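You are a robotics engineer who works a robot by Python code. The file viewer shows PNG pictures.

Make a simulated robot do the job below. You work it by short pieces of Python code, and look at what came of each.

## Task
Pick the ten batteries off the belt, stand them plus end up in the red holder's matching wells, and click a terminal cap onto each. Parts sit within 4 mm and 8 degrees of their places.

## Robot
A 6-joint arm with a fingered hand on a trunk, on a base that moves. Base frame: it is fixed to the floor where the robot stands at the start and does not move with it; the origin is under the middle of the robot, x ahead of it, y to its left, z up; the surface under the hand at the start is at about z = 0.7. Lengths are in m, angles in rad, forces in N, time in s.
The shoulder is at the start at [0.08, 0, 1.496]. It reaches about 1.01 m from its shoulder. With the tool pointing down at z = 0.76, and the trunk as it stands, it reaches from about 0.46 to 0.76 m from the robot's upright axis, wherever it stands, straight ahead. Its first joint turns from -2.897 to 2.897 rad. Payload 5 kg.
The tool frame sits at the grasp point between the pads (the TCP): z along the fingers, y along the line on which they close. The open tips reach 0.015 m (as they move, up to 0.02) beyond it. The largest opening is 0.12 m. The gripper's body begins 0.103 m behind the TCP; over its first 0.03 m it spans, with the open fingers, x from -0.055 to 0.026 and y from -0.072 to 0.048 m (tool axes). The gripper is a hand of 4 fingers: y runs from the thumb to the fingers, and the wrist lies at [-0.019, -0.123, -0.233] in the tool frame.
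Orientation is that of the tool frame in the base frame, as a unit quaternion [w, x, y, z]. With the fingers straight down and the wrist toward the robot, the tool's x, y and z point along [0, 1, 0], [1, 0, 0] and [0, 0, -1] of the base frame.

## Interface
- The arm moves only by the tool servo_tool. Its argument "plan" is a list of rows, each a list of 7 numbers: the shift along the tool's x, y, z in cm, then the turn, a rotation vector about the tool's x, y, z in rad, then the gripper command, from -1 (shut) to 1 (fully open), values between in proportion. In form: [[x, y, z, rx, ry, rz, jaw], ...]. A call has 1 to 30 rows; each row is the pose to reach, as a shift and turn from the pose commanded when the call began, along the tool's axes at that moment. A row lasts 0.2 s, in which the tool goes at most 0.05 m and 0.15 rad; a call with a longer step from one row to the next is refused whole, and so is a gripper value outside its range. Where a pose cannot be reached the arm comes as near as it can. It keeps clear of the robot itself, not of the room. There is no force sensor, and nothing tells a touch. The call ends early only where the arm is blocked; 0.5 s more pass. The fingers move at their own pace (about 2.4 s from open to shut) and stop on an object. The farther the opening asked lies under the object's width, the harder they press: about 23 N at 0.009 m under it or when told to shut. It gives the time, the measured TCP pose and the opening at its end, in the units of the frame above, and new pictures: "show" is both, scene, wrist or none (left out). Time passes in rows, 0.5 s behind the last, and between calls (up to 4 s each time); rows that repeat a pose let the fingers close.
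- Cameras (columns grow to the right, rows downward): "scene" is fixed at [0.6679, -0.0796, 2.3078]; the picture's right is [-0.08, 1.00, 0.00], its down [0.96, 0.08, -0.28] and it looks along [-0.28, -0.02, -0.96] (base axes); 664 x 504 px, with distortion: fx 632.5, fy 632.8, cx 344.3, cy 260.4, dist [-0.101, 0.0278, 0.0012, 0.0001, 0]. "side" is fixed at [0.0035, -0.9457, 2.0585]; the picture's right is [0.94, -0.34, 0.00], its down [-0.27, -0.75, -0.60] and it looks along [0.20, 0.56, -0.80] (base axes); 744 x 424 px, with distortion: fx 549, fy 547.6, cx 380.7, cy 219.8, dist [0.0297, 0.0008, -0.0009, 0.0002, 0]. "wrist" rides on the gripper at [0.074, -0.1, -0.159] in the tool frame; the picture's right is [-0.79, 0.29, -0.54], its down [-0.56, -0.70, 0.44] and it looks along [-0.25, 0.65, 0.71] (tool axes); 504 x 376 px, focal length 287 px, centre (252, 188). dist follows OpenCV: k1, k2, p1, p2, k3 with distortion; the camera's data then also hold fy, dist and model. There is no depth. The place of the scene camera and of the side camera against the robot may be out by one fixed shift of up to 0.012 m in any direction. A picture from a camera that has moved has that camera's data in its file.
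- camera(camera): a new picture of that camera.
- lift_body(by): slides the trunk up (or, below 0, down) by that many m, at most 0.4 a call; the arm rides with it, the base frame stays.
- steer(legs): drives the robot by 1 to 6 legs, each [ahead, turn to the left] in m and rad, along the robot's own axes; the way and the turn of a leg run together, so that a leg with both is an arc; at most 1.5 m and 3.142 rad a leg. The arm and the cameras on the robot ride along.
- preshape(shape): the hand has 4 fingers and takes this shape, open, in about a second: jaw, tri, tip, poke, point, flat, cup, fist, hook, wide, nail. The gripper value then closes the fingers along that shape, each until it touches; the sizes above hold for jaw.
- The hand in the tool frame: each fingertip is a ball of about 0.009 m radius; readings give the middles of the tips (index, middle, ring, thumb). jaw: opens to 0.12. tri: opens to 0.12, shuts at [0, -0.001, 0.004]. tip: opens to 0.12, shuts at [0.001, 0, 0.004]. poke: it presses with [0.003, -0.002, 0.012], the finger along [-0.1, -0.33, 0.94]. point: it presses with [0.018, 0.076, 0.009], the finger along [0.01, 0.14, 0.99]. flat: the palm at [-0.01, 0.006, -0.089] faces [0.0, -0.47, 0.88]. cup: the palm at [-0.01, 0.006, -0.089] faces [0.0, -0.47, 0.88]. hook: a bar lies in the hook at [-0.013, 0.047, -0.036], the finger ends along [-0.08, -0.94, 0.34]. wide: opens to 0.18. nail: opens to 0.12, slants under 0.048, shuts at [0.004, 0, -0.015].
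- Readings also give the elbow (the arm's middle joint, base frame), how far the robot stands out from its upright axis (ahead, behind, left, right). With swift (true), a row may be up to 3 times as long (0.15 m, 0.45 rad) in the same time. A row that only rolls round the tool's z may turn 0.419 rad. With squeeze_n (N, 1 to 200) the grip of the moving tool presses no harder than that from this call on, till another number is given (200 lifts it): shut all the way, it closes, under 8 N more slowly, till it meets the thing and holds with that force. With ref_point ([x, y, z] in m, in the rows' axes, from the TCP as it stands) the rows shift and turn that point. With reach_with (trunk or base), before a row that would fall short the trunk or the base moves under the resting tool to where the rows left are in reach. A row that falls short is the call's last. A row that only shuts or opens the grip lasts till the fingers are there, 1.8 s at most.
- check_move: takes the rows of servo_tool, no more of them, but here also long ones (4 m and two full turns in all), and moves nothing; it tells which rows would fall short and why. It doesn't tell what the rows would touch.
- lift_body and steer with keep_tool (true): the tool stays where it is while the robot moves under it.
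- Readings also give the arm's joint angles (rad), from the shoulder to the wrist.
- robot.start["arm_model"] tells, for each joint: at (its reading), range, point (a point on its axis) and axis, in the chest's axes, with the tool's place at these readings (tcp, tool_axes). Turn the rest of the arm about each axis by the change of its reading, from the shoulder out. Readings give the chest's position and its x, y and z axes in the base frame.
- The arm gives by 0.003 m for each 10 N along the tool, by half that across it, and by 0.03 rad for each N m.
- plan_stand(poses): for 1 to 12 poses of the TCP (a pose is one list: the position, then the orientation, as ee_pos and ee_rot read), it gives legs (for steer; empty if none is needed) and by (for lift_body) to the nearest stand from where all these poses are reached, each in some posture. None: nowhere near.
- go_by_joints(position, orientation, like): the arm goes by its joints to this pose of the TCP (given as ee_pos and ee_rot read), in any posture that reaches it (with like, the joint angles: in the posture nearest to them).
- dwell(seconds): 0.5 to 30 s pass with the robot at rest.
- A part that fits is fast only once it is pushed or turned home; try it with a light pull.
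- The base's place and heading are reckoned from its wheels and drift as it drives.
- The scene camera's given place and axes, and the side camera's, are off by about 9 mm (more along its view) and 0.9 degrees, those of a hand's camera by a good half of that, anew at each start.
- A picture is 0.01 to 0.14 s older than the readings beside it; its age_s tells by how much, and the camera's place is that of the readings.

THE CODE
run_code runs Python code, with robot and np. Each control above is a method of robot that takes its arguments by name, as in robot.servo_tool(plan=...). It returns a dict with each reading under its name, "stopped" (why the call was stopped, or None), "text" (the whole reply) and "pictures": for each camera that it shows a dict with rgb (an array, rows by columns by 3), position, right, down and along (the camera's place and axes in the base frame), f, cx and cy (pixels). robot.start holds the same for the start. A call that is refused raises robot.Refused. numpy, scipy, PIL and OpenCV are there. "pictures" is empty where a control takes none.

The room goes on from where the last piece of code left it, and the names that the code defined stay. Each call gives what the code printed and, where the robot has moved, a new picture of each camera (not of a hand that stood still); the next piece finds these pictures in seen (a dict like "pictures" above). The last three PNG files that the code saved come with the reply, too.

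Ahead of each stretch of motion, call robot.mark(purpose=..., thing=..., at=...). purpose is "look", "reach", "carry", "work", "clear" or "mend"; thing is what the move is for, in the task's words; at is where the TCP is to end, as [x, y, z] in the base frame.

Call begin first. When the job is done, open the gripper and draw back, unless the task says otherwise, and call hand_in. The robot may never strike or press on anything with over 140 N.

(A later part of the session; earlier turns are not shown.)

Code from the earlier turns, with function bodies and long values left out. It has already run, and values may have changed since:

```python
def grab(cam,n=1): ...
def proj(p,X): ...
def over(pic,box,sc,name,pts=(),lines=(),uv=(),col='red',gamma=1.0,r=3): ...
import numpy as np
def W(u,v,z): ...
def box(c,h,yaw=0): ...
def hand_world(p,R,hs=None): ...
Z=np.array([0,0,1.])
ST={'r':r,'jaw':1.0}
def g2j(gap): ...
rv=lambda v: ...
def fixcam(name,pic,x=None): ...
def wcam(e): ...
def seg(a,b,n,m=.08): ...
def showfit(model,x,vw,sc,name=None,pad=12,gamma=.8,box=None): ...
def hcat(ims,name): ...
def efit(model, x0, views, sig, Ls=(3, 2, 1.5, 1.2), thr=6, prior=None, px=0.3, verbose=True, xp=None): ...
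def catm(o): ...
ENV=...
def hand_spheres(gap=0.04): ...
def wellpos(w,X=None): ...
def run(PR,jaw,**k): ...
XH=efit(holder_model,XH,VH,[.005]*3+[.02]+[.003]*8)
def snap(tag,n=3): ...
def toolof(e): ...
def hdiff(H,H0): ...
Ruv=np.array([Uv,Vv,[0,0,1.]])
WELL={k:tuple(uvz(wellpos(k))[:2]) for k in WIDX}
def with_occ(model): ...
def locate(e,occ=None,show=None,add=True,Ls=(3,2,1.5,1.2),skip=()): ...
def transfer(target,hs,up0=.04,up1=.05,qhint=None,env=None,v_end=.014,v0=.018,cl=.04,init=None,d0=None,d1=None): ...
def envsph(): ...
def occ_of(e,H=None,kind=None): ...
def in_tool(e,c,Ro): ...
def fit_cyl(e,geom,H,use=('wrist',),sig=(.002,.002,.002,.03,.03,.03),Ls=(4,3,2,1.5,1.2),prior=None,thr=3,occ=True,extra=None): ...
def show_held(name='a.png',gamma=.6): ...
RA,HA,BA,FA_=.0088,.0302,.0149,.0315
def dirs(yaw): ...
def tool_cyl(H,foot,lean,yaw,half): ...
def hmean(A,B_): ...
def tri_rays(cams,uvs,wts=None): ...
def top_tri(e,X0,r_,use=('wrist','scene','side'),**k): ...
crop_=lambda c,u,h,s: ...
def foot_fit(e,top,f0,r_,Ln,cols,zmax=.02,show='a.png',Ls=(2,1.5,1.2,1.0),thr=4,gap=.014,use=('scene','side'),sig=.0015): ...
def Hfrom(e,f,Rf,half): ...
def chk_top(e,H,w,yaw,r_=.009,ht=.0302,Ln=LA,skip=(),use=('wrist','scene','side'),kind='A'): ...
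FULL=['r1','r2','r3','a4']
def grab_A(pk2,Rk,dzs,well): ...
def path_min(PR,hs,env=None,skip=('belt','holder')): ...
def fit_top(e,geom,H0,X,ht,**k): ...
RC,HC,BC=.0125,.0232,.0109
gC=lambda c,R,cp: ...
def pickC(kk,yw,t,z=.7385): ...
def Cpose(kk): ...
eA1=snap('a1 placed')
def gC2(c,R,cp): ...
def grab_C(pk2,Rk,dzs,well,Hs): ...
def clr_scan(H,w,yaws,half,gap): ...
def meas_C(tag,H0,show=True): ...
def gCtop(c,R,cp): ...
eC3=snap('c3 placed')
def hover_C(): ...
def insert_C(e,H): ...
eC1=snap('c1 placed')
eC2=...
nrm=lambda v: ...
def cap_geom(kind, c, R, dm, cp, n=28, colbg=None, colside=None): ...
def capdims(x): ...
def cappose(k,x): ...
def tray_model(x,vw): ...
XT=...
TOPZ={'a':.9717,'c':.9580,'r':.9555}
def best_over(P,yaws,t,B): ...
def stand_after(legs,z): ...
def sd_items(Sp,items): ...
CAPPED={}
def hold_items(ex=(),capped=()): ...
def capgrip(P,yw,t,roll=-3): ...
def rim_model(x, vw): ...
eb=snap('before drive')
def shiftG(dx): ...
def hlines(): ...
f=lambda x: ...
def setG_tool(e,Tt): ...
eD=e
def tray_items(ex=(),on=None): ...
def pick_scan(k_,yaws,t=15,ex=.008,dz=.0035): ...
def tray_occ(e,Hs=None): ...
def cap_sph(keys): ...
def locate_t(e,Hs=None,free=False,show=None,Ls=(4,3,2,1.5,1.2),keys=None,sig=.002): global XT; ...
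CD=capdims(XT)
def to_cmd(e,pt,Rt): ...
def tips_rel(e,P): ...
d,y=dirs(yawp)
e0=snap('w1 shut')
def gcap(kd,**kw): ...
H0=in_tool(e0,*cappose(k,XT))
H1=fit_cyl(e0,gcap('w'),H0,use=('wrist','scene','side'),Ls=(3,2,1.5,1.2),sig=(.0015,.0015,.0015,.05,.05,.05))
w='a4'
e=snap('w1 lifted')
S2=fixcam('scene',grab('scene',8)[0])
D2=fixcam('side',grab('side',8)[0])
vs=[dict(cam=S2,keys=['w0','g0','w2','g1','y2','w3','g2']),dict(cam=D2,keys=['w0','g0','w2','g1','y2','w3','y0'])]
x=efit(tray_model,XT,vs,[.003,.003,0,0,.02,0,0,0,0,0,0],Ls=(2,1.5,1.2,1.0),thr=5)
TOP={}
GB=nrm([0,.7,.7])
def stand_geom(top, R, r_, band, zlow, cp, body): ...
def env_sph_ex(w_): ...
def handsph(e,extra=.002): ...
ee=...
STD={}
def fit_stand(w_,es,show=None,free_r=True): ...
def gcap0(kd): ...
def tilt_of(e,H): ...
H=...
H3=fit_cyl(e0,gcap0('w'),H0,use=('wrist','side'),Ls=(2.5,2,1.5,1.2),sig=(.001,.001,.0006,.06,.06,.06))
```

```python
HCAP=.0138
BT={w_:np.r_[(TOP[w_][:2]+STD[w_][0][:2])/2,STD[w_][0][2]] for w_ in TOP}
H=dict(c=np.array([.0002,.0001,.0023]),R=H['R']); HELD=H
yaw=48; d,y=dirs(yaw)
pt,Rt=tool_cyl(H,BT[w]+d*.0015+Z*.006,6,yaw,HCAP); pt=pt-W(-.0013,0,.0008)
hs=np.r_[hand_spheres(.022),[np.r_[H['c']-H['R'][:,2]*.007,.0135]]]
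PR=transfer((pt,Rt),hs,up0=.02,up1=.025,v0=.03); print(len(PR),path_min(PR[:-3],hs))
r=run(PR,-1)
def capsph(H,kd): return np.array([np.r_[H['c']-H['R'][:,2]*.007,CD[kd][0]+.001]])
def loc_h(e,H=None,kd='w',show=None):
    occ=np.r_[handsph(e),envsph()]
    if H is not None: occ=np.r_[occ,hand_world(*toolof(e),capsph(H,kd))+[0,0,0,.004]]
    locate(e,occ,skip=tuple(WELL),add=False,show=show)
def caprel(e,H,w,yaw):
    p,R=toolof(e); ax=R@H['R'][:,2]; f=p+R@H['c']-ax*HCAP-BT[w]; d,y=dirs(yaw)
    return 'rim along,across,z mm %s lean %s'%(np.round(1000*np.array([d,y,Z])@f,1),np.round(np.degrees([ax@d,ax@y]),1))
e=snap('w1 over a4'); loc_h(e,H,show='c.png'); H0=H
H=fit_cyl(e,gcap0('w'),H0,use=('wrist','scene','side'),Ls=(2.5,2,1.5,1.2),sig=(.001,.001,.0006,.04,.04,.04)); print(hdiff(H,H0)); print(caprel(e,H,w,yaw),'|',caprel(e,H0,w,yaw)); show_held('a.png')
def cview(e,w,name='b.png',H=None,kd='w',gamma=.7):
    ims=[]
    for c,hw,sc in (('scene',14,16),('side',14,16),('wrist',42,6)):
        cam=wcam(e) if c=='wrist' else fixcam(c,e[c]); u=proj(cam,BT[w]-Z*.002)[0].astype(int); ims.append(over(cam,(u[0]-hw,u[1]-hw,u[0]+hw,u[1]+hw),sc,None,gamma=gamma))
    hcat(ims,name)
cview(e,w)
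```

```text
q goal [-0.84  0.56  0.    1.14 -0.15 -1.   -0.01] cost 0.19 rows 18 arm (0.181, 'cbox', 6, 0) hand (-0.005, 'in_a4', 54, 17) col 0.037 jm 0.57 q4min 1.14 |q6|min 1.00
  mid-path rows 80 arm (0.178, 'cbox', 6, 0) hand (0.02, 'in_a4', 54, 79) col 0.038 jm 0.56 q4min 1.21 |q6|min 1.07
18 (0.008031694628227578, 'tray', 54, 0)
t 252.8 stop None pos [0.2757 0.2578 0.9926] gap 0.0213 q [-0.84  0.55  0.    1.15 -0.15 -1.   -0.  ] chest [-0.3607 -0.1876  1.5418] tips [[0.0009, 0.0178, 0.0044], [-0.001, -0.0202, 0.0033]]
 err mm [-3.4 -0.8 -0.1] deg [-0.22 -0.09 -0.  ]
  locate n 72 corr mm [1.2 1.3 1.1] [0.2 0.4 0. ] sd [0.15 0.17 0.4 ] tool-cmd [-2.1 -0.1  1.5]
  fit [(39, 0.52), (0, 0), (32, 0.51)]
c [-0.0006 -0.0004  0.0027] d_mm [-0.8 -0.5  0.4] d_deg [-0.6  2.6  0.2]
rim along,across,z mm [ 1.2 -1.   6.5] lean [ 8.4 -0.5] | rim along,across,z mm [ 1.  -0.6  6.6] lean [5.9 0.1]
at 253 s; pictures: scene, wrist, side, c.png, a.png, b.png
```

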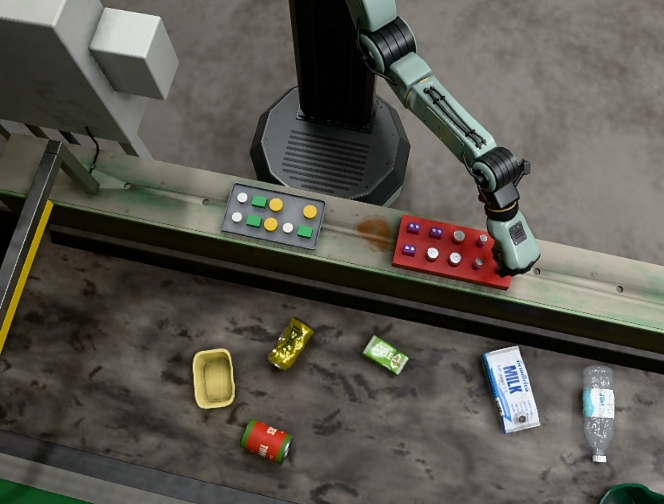

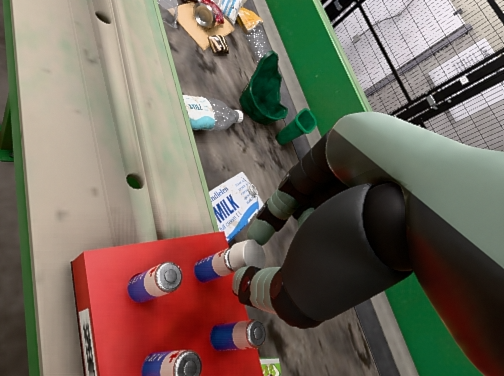

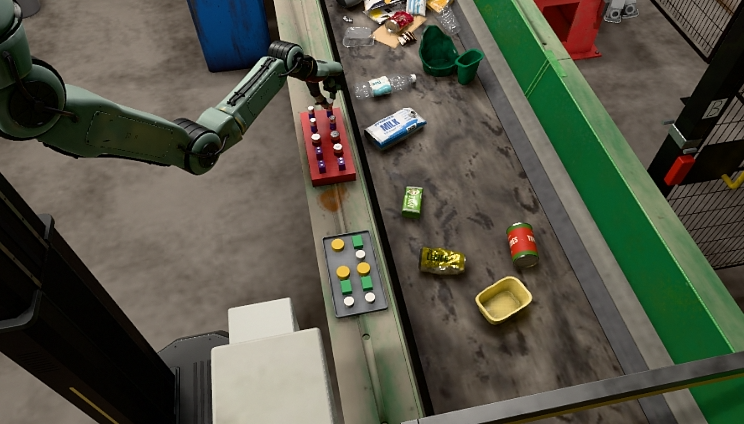

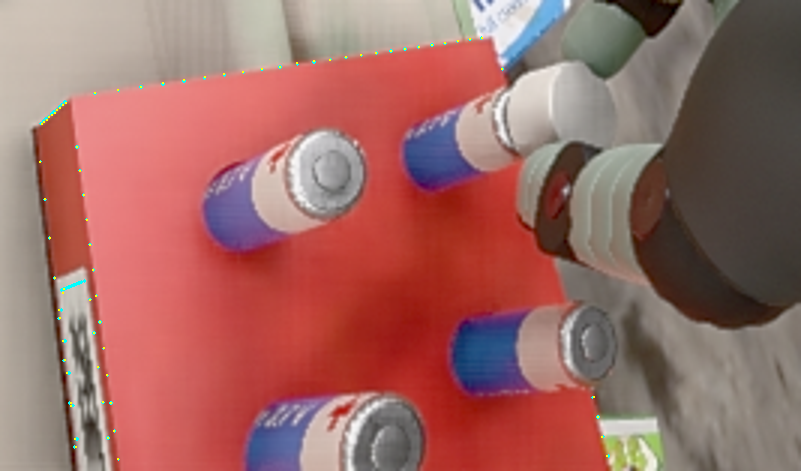

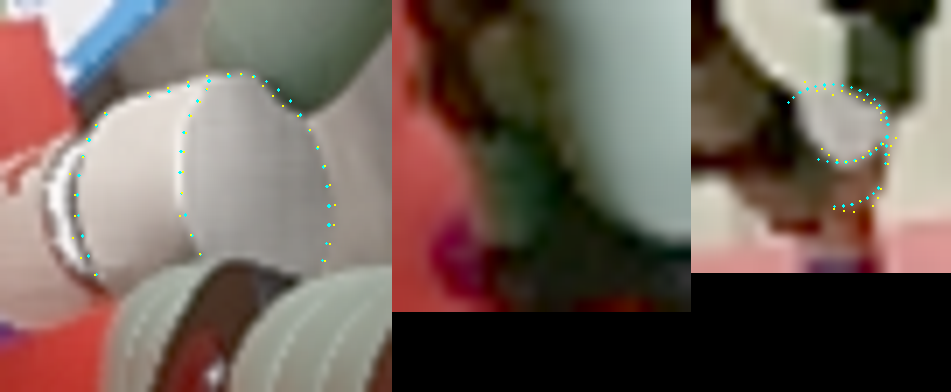

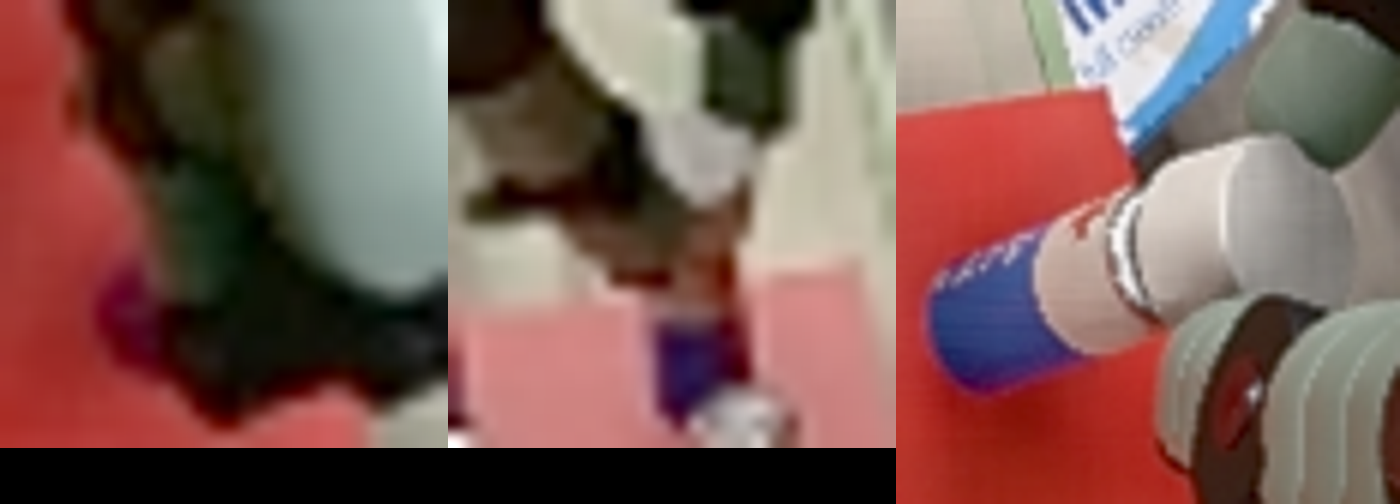

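```python
def cell_in_view(e,w_,H,kd,show=None,use=('wrist',)):
    t=w_[0]; zl,body={'a':(.038,nrm([-.8,0,.5])),'c':(.024,nrm([-1,-.3,-.3]))}[t]; _,R0,r0,band=STD[w_]; r0={'a':.0088,'c':.0132}[t]; band={'a':.016,'c':.0116}[t]
    occ=np.r_[handsph(e),env_sph_ex(w_),hand_world(*toolof(e),capsph(H,kd))]
    vs=[dict(cam=wcam(e) if c=='wrist' else fixcam(c,e[c]),occ=occ,Lk=1 if c=='wrist' else .5) for c in use]
    m=with_occ(lambda x,vw:stand_geom(x[:3],rv([x[3],x[4],0]),r0,band,zl,vw['cam']['position'],body))
    x=efit(m,np.r_[BT[w_],0,0],vs,[.0008,.0008,.0003,.015,.015],Ls=(2.5,2,1.5,1.2),thr=5); d,y=dirs(yaw); ax=rv([x[3],x[4],0])[:,2]
    print('  cell top shift (along,across,z)',np.round(1000*np.array([d,y,Z])@(x[:3]-BT[w_]),1),'lean',np.round(np.degrees([ax@d,ax@y]),1),'sd',np.round(1000*efit.sd[:3],2))
    if show: hcat([showfit(m,x,v,7 if i==0 else 14,gamma=.7) for i,v in enumerate(vs)],show)
    return x[:3]
Xc=cell_in_view(e,w,H,'w','a.png',use=('wrist','side'))
```

```text
fit [(38, 0.35), (24, 0.1)]
  cell top shift (along,across,z) [-0.1 -0.   0.1] lean [-0.5 -0. ] sd [0.25 0.15 0.22]
at 253 s; pictures: a.png
```

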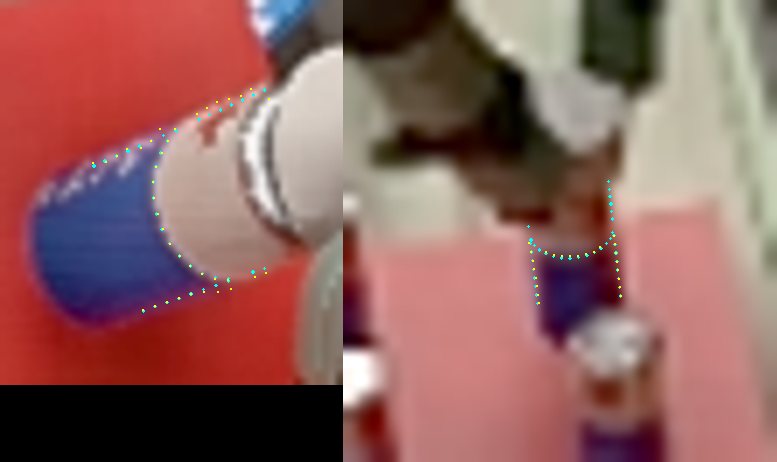

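```python
H=hmean(H,H0)
def kgoal(e,H,w,al,ac,z,lean,yaw):
    d,y=dirs(yaw); return to_cmd(e,*tool_cyl(H,BT[w]+1e-3*(d*al+y*ac+Z*z),lean,yaw,HCAP))
SEQK=[(1.3,0,3.5,6),(1.3,0,1.2,6),(1.3,0,-.6,6),(0,0,-1.2,6),(-.9,0,-2.2,5),(-.5,0,-3.8,3),(0,0,-5.5,1)]
eh=e;Hh=H
r=run([kgoal(eh,Hh,w,*s,yaw) for s in SEQK],-1)
def cap_state(tag,H,kd,show=True,use=('wrist','side')):
    e=snap(tag); loc_h(e,H,kd); H1=fit_cyl(e,gcap0(kd),H,use=use,Ls=(2.5,2,1.5,1.2),sig=(.001,.001,.001,.04,.04,.04)); print(hdiff(H1,H)); print(caprel(e,H1,w,yaw),'|',caprel(e,H,w,yaw))
    if show: show_held('a.png'); cview(e,w)
    return e,H1
e,H1=cap_state('w1 on 5',H,'w'); Xc=cell_in_view(e,w,H1,'w',use=('wrist','side'))
```

```text
t 254.6 stop None pos [0.2752 0.2602 0.9817] gap 0.0222 q [-0.89  0.55  0.    1.1  -0.3  -0.97  0.06] chest [-0.3608 -0.1876  1.5418] tips [[0.0009, 0.0178, 0.0044], [-0.001, -0.0202, 0.0033]]
 err mm [-2.7 -1.1  1.1] deg [-0.03 -0.34 -0.34]
  locate n 68 corr mm [0.6 1.7 0.4] [ 0.6  0.1 -0.7] sd [0.17 0.14 0.39] tool-cmd [-2.1  0.4  1.5]
  fit [(38, 0.4), (35, 0.33)]
c [-0.0008 -0.0001  0.0029] d_mm [-0.6  0.1  0.5] d_deg [-0.7  1.4  0.3]
rim along,across,z mm [ 0.   0.6 -5.8] lean [ 2.3 -1.1] | rim along,across,z mm [-0.3  0.4 -5.5] lean [ 1.  -0.3]
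  fit [(28, 0.25), (23, 0.12)]
  cell top shift (along,across,z) [-0.2  0.3  0.3] lean [-0.7  0.3] sd [0.27 0.17 0.21]
at 255 s; pictures: scene, wrist, side, a.png, b.png
```

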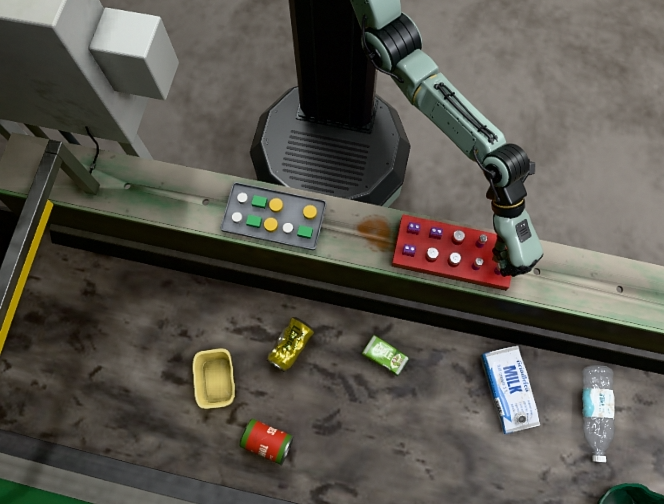

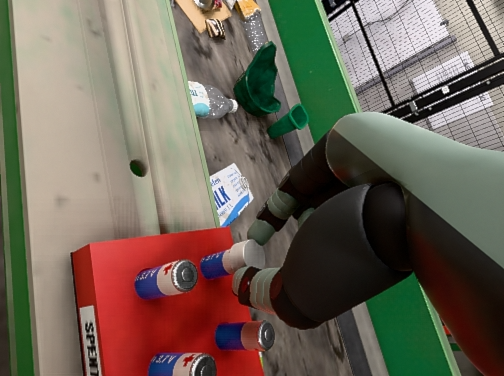

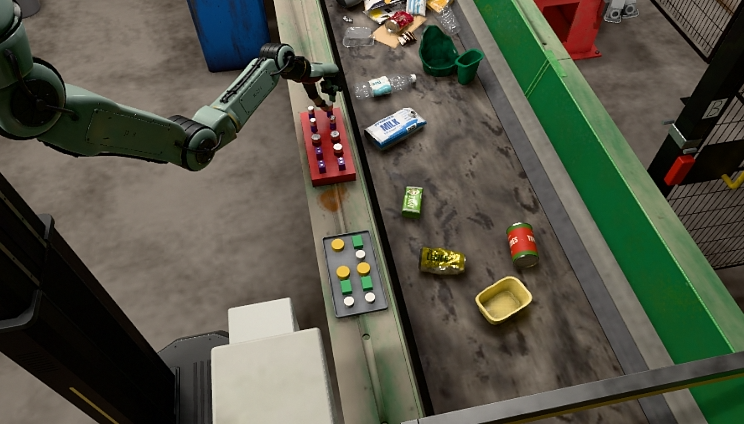

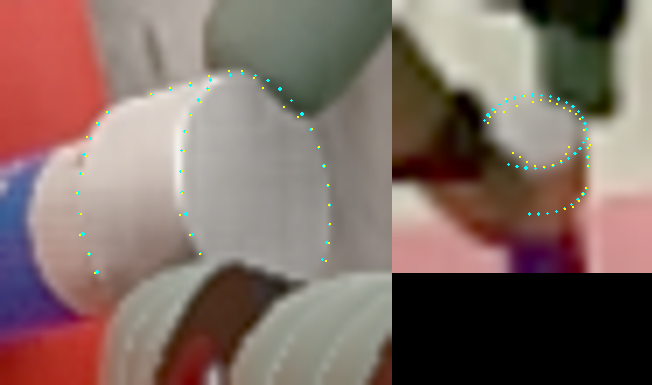

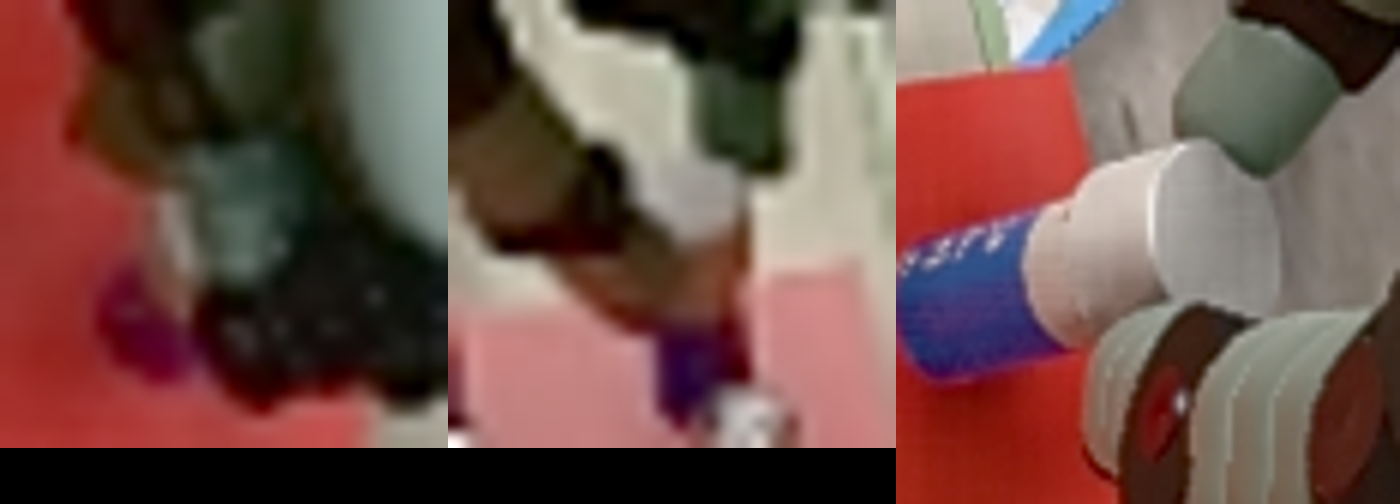

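```python
r=run([kgoal(eh,Hh,w,0,-.2,z,0,yaw) for z in (-8,-10,-11.7,-13)],-1)
e,H1=cap_state('w1 press 13',H,'w'); Xc=cell_in_view(e,w,H1,'w',use=('wrist','side'))
```

```text
t 255.8 stop None pos [0.275  0.2603 0.9738] gap 0.0205 q [-0.9   0.56  0.    1.07 -0.33 -0.95  0.08] chest [-0.3609 -0.1879  1.5418] tips [[0.002, 0.0175, 0.0041], [-0.0016, -0.018, 0.0032]]
 err mm [-2.6 -1.1  0.7] deg [-0.13 -0.18 -0.33]
  locate n 68 corr mm [-0.4  1.   1.2] [-0.1 -0.1 -0.2] sd [0.17 0.13 0.38] tool-cmd [-1.3  0.2  1.7]
  fit [(29, 0.52), (37, 0.25)]
c [-0.0007  0.0002 -0.0004] d_mm [-0.5  0.3 -2.8] d_deg [-2.7 -7.1  0.1]
rim along,across,z mm [ 1.8  1.4 -9.8] lean [-7.2 -2.8] | rim along,across,z mm [  0.4   0.6 -12.8] lean [-0.1 -0.2]
  fit [(22, 0.35), (19, 0.23)]
  cell top shift (along,across,z) [0.5 0.5 0.4] lean [-0.4  0.1] sd [0.28 0.19 0.21]
at 256 s; pictures: scene, wrist, side, a.png, b.png
```

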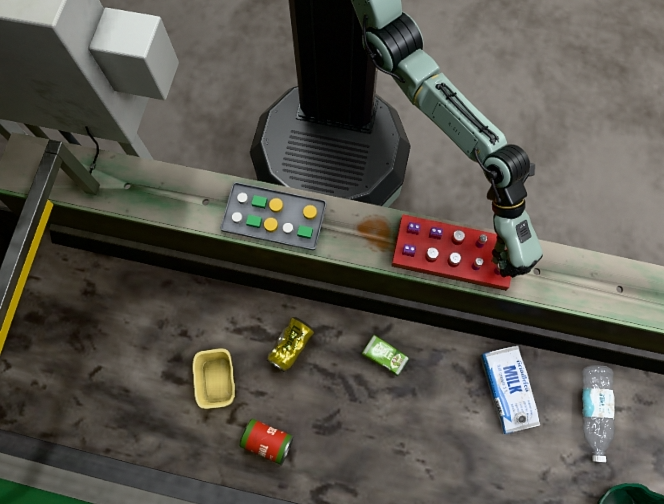

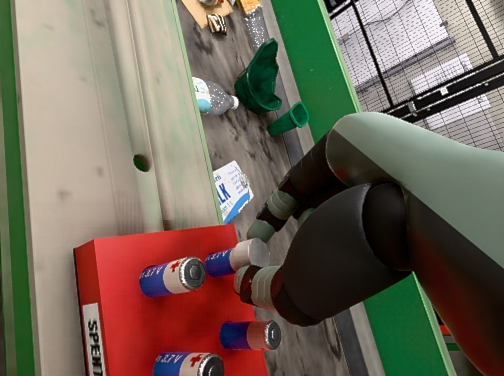

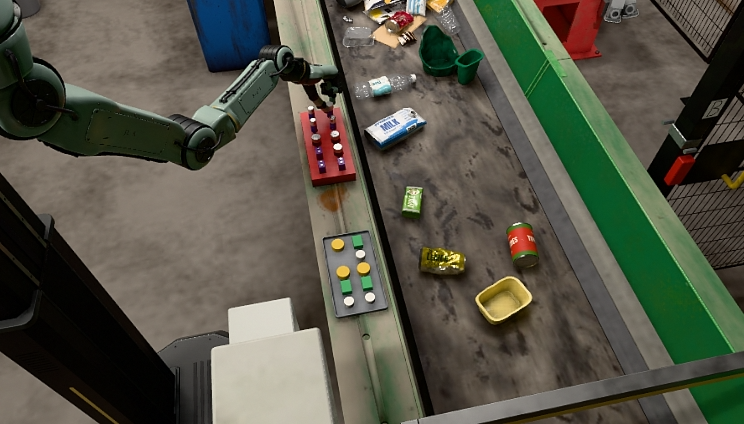

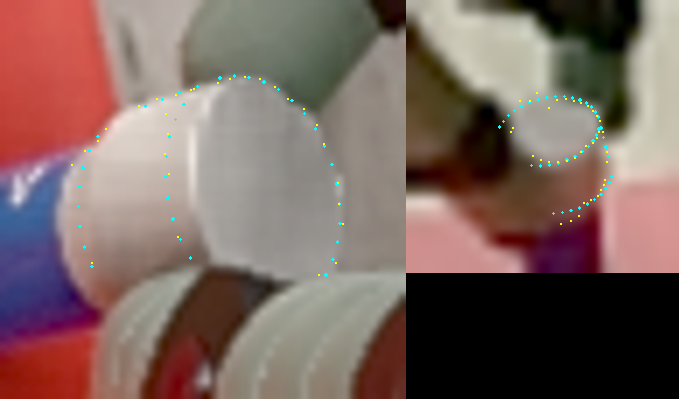

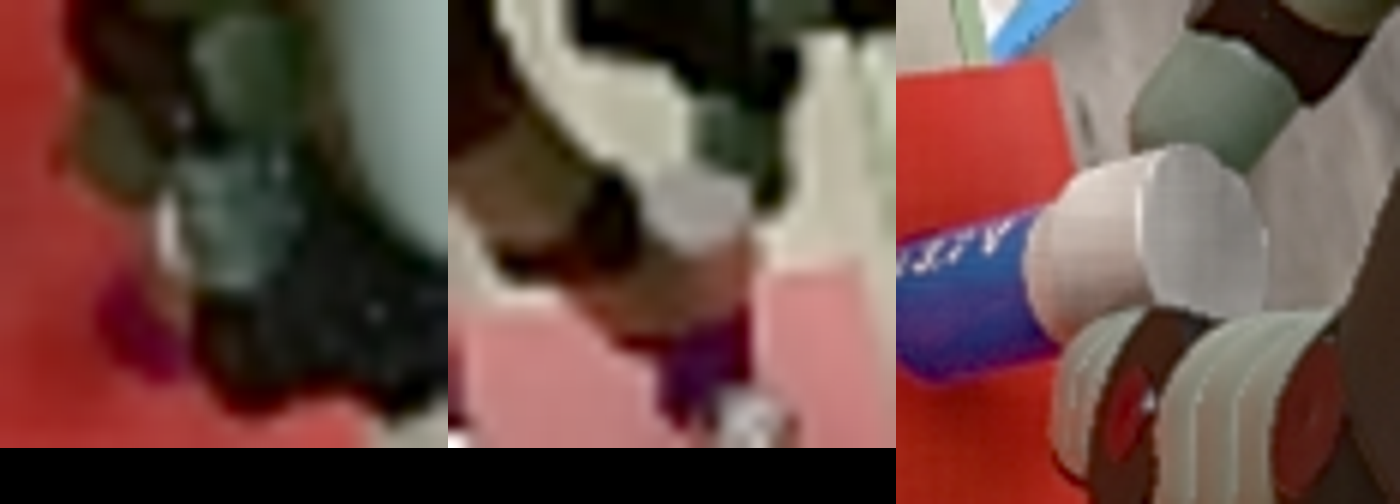

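```python
def seat_fit(e,w,kd,z0=-.009,use=('wrist','side'),show=True,top=None):
    T=toolof(e); P=(BT[w] if top is None else top)+Z*(z0+HCAP); H0=in_tool(e,P,Ruv.T)
    H1=fit_cyl(e,gcap0(kd),H0,use=use,Ls=(3,2,1.5,1.2),sig=(.001,.001,.0015,.02,.02,.02)); print('  seat:',caprel(e,H1,w,yaw),'in hand',H1['c'])
    if show: show_held('a.png')
    return H1
H1=seat_fit(e,w,'w'); ep=e
robot.mark(purpose='work',thing='white terminal cap',at=list(map(float,ST['cmd'][0]+Z*.005)))
p,R=ST['cmd']; r=run([(p+Z*dz,R) for dz in (.002,.004,.0055)],-1)
e=snap('w1 pull'); loc_h(e,H1,'w'); H2=fit_cyl(e,gcap0('w'),H1,use=('wrist','side'),Ls=(2.5,2,1.5,1.2),sig=(.001,.001,.001,.04,.04,.04)); print(hdiff(H2,H1),caprel(e,H2,w,yaw))
hcat([over(wcam(x_),(190,225,290,300),8,None,gamma=.7) for x_ in (ep,e)],'b.png')
```

```text
fit [(37, 0.38), (35, 0.32)]
  seat: rim along,across,z mm [ 0.5  0.5 -8.5] lean [ 1.2 -0.3] in hand [-0.0018  0.     -0.0015]
t 256.8 stop None pos [0.2751 0.2599 0.9779] gap 0.0184 q [-0.9   0.56  0.    1.09 -0.32 -0.96  0.07] chest [-0.3605 -0.1877  1.5418] tips [[0.0004, 0.0175, 0.0042], [-0.0018, -0.0193, 0.0028]]
 err mm [-2.5 -1.5 -0.7] deg [-0.13 -0.18 -0.33]
  locate n 70 corr mm [1.1 1.7 1.2] [ 0.6  0.1 -0.9] sd [0.15 0.13 0.35] tool-cmd [-0.8 -0.7  0.9]
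  fit [(38, 0.51), (38, 0.42)]
c [-0.0017  0.0003 -0.0001] d_mm [0.1 0.2 1.4] d_deg [-0.1  1.   0.1] rim along,across,z mm [ 1.7  0.6 -5.1] lean [ 2.1 -0.4]
at 257 s; pictures: scene, wrist, side, a.png, b.png
```

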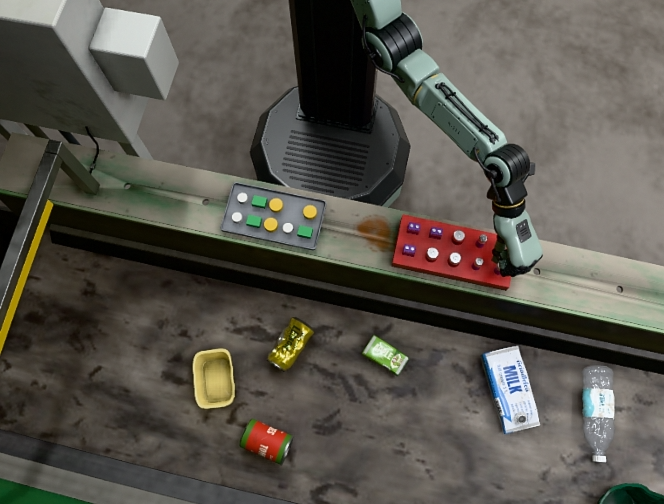

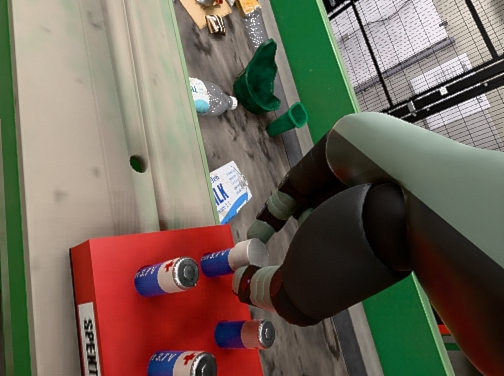

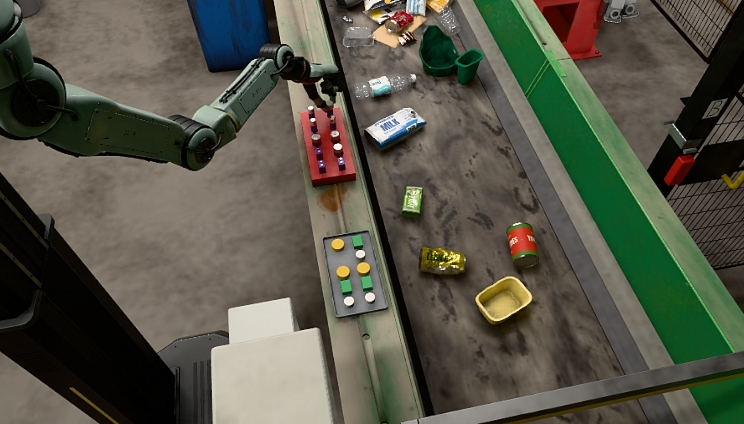

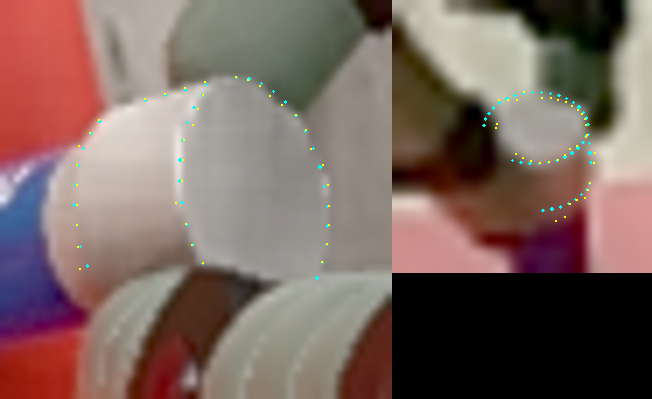

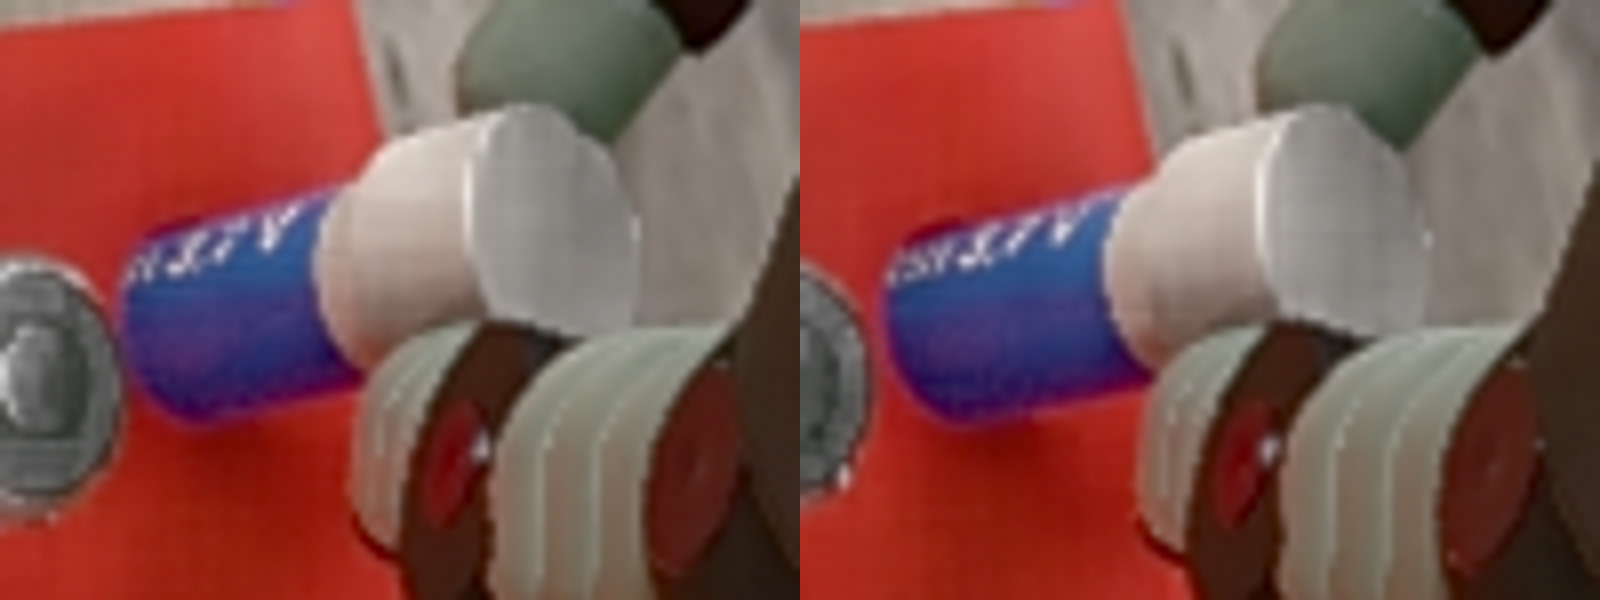

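```python
p,R=ep['cmd']; robot.mark(purpose='work',thing='white terminal cap',at=list(map(float,p-Z*.003)))
r=run([(p+Z*dz,R) for dz in (.002,-.001,-.003)],-1,squeeze_n=22)
e=snap('w1 press 16'); loc_h(e,H1,'w'); H2=seat_fit(e,w,'w',z0=-.0087); Xc=cell_in_view(e,w,H2,'w',use=('wrist','side'))
hcat([over(wcam(x_),(190,225,290,300),8,None,gamma=.7) for x_ in (ep,e)],'b.png')
```

```text
t 258.0 stop None pos [0.2767 0.2592 0.9735] gap 0.0183 q [-0.9   0.56  0.    1.06 -0.33 -0.95  0.08] chest [-0.3611 -0.188   1.5419] tips [[0.0021, 0.017, 0.0041], [-0.0019, -0.0187, 0.0036]]
 err mm [-0.9 -2.2  3.4] deg [-0.03 -0.23 -0.31]
  locate n 69 corr mm [-0.1  1.9  0.4] [ 0.6 -0.1 -0.9] sd [0.17 0.13 0.37] tool-cmd [-0.4 -0.3  4.3]
  fit [(31, 0.27), (38, 0.3)]
  seat: rim along,across,z mm [ 2.3  1.1 -8.8] lean [-0.1  0.8] in hand [-0.0022  0.0006 -0.0015]
  fit [(22, 0.38), (16, 0.12)]
  cell top shift (along,across,z) [1.5 0.7 0.7] lean [0.3 0.6] sd [0.26 0.19 0.2 ]
at 258 s; pictures: scene, wrist, side, a.png, b.png
```

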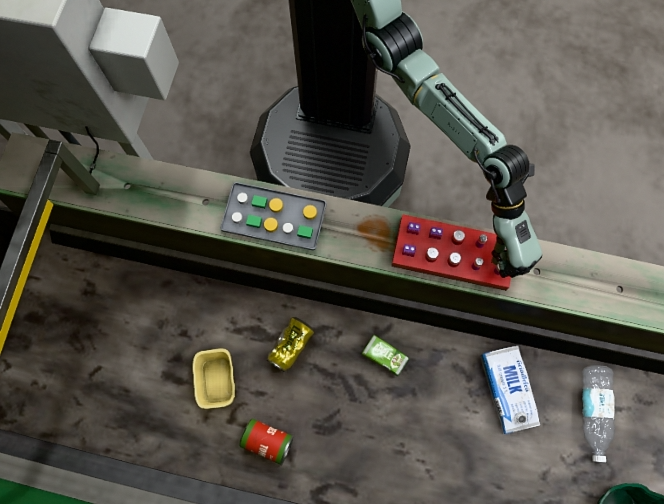

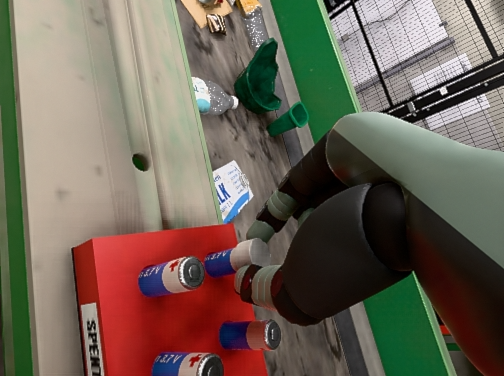

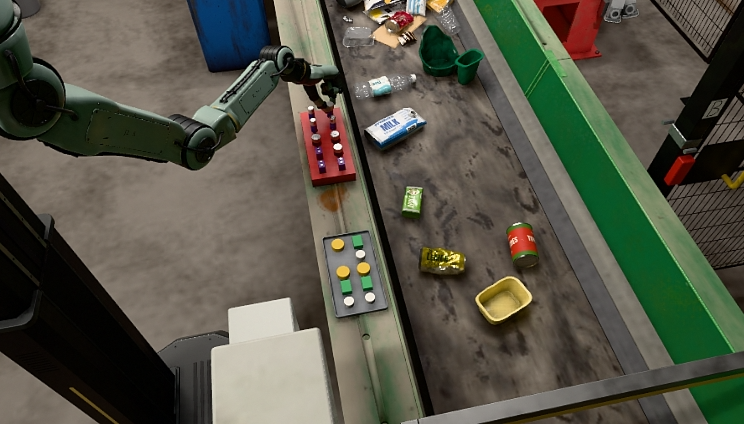

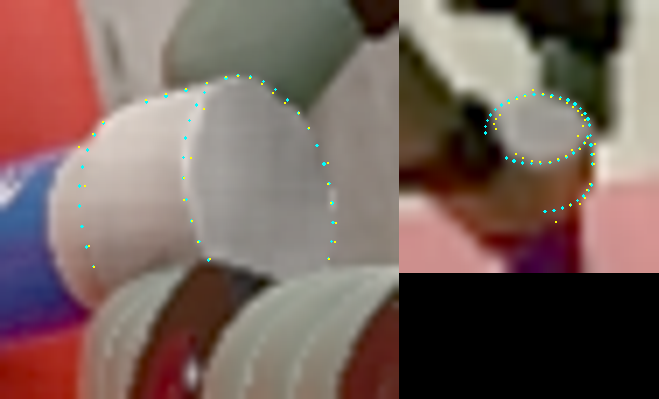

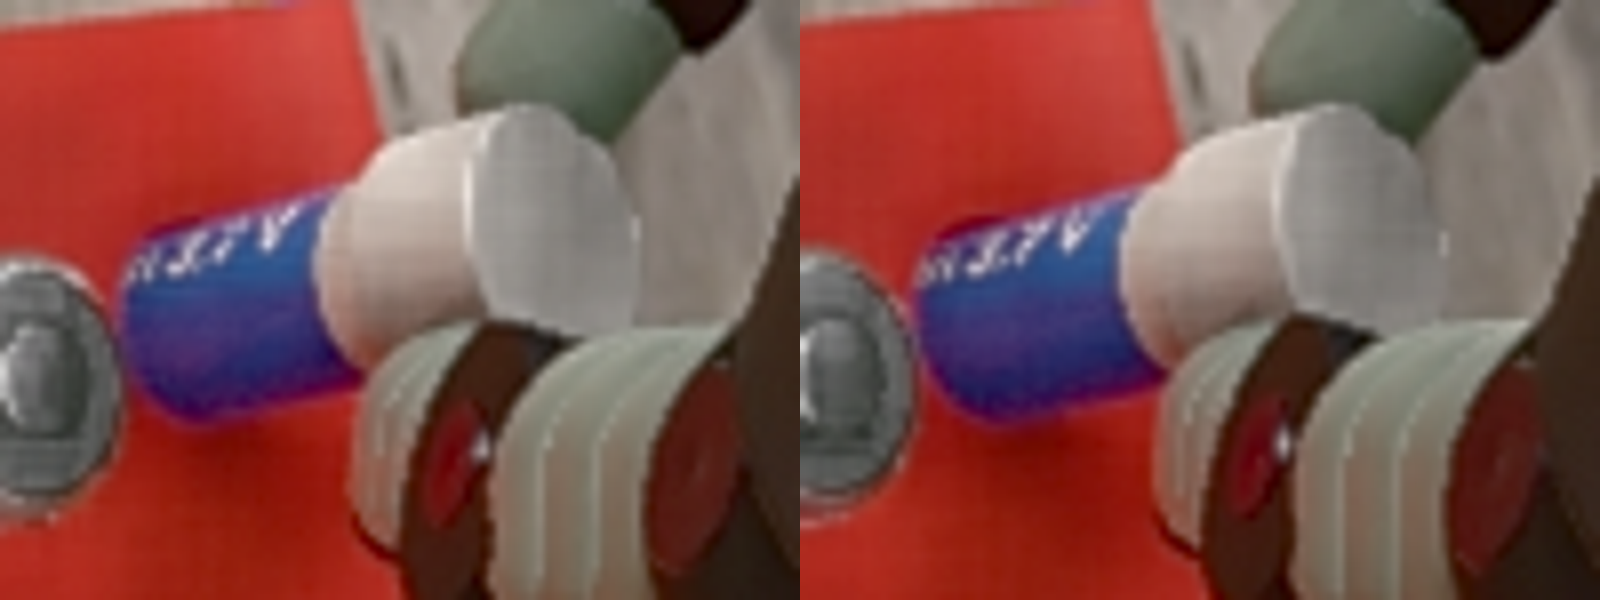

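```python
eq=e; p,R=ST['cmd']
r=run([(p-Z*dz-d*.0008,R) for dz in (.002,.004,.005)],-1)
e=snap('w1 press 21'); loc_h(e,H1,'w'); H2=seat_fit(e,w,'w',z0=-.0087); Xc=cell_in_view(e,w,H2,'w',use=('wrist','side'))
hcat([over(wcam(x_),(190,225,290,300),8,None,gamma=.7) for x_ in (eq,e)],'b.png')
```

```text
t 258.7 stop None pos [0.2761 0.261  0.9731] gap 0.0182 q [-0.9   0.56  0.    1.05 -0.33 -0.94  0.08] chest [-0.3614 -0.1894  1.542 ] tips [[0.0021, 0.017, 0.0041], [-0.0031, -0.0164, 0.0029]]
 err mm [-1. -1.  8.] deg [ 0.1  -0.54 -0.38]
  locate n 68 corr mm [0.3 1.6 0.7] [ 0.2  0.1 -0.6] sd [0.17 0.12 0.37] tool-cmd [-0.4  0.2  8.4]
  fit [(34, 0.52), (40, 0.4)]
  seat: rim along,across,z mm [ 1.4  2.  -8.7] lean [0.9 0.4] in hand [-0.0029  0.0011 -0.0022]
  fit [(22, 0.25), (16, 0.14)]
  cell top shift (along,across,z) [0.9 1.5 0.6] lean [-0.   0.7] sd [0.26 0.18 0.2 ]
at 259 s; pictures: scene, wrist, side, a.png, b.png
```

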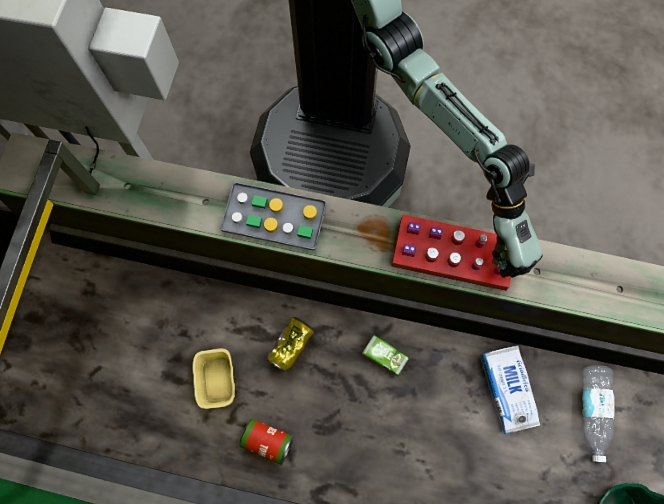

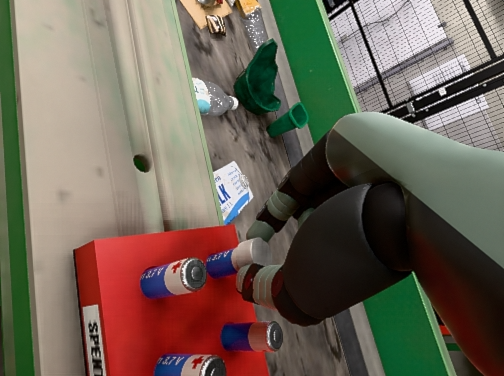

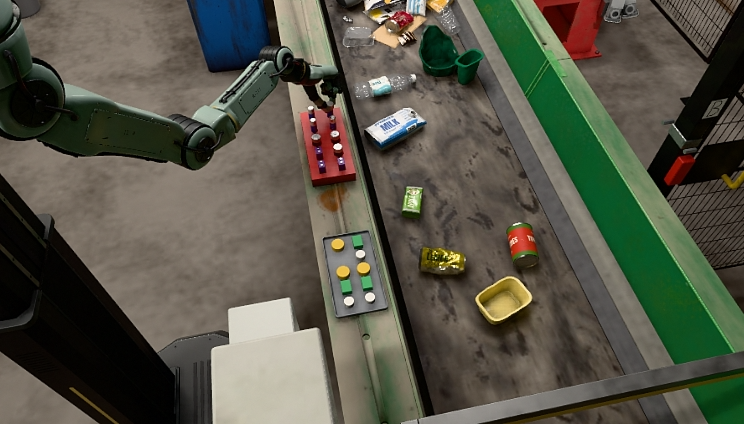

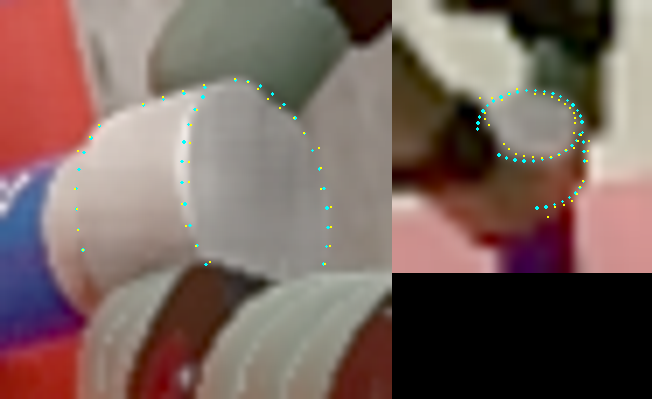

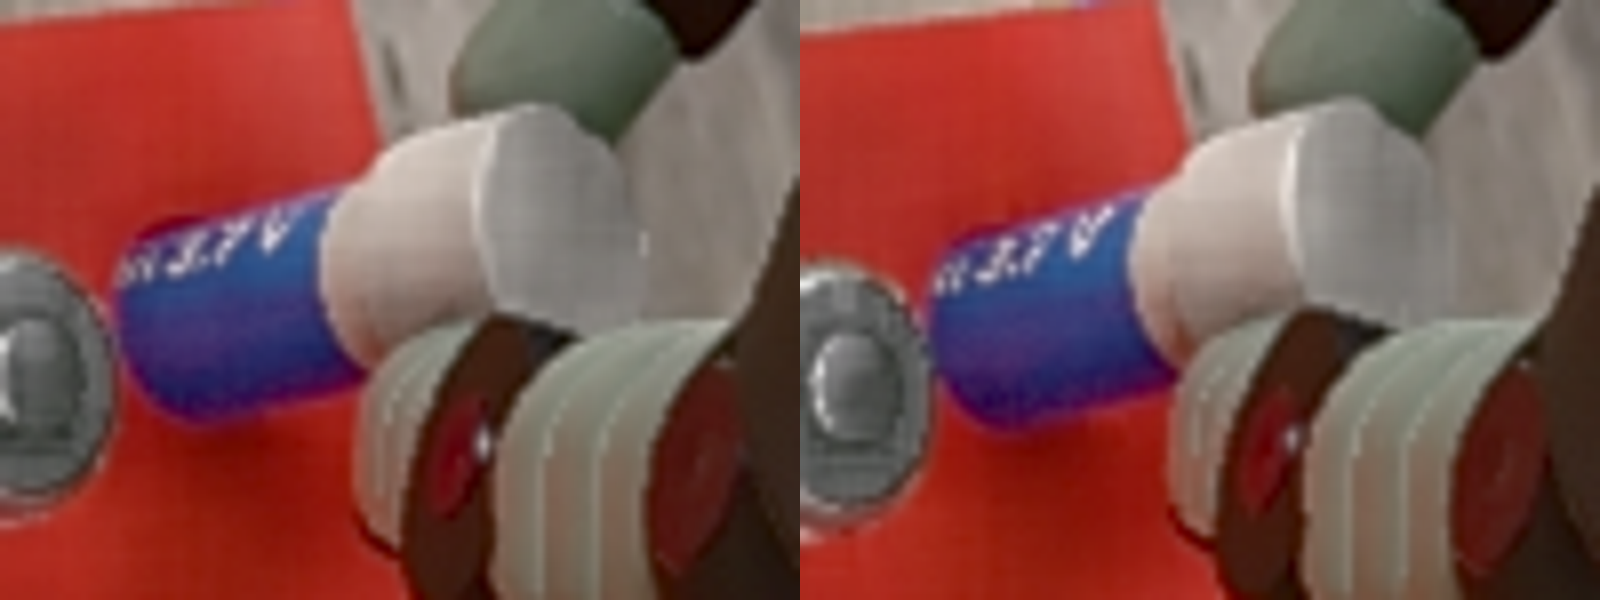

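```python
p,R=ep['cmd']; CAPPED[w]=True
def capped_env(w_):
    u,v=WELL[w_]; top=TOPZ[w_[0]]+.006; h={'r':(.0115,.016),'c':(.014,.014),'a':(.0105,.0105)}[w_[0]]; ENV['in_'+w_]=box([u,v,(top+.91)/2],[h[0],h[1],(top-.91)/2])
capped_env(w)
robot.mark(purpose='clear',thing='white terminal cap',at=list(map(float,p+Z*.028)))
r=run([(p-Z*.003,R),(p+Z*.0005,R),(p+Z*.0005,R),(p+Z*.005,R),(p+Z*.016,R),(p+Z*.028,R)],[-1,-1]+[g2j(.032)]*4)
eK=snap('a4 capped'); cview(eK,w)
k='w3'; yawp=32; pick_scan(k,range(20,50,5),dz=.001)
OFFT=W(-.0012,.0005,.0005)
pt,Rt=capgrip(cappose(k,XT)[0]-Z*.001,yawp,15,roll=-2); hov=pt-OFFT+Z*.022
PR=transfer((hov,Rt),hand_spheres(.033),up0=.005,up1=.02,env=ENV,v0=.035,v_end=.022); print(len(PR)); print(path_min(PR,hand_spheres(.033)))
```

```text
t 261.3 stop None pos [0.2768 0.2602 1.0022] gap 0.0322 q [-0.9   0.56  0.    1.15 -0.31 -1.03  0.04] chest [-0.3621 -0.1866  1.5425] tips [[0.0016, 0.0245, 0.0056], [0.0004, -0.0254, 0.0031]]
 err mm [-0.8 -1.2  1.1] deg [-0.18 -0.02 -0.3 ]
w3 20:1.7/2.1rimu 25:1.7/2.9rimu 30:1.7/3.8rimu 35:1.8/3.9g2 40:1.8/1.7g2 45:1.8/-0.6g2
  q goal [-0.01 -0.04  0.    1.83  0.18 -1.09 -0.67] cost 0.18 rows 16 arm (0.182, 'cbox', 6, 15) hand (0.009, 'tray', 0, 15) col 0.062 jm 0.69 q4min 1.18 |q6|min 1.04
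  mid-path rows 80 arm (0.183, 'cbox', 6, 79) hand (0.015, 'in_a4', 0, 0) col 0.063 jm 0.68 q4min 1.16 |q6|min 1.04
16
(0.009481540035752006, 'tray', 0, 15)
at 261 s; pictures: scene, wrist, side, b.png
```

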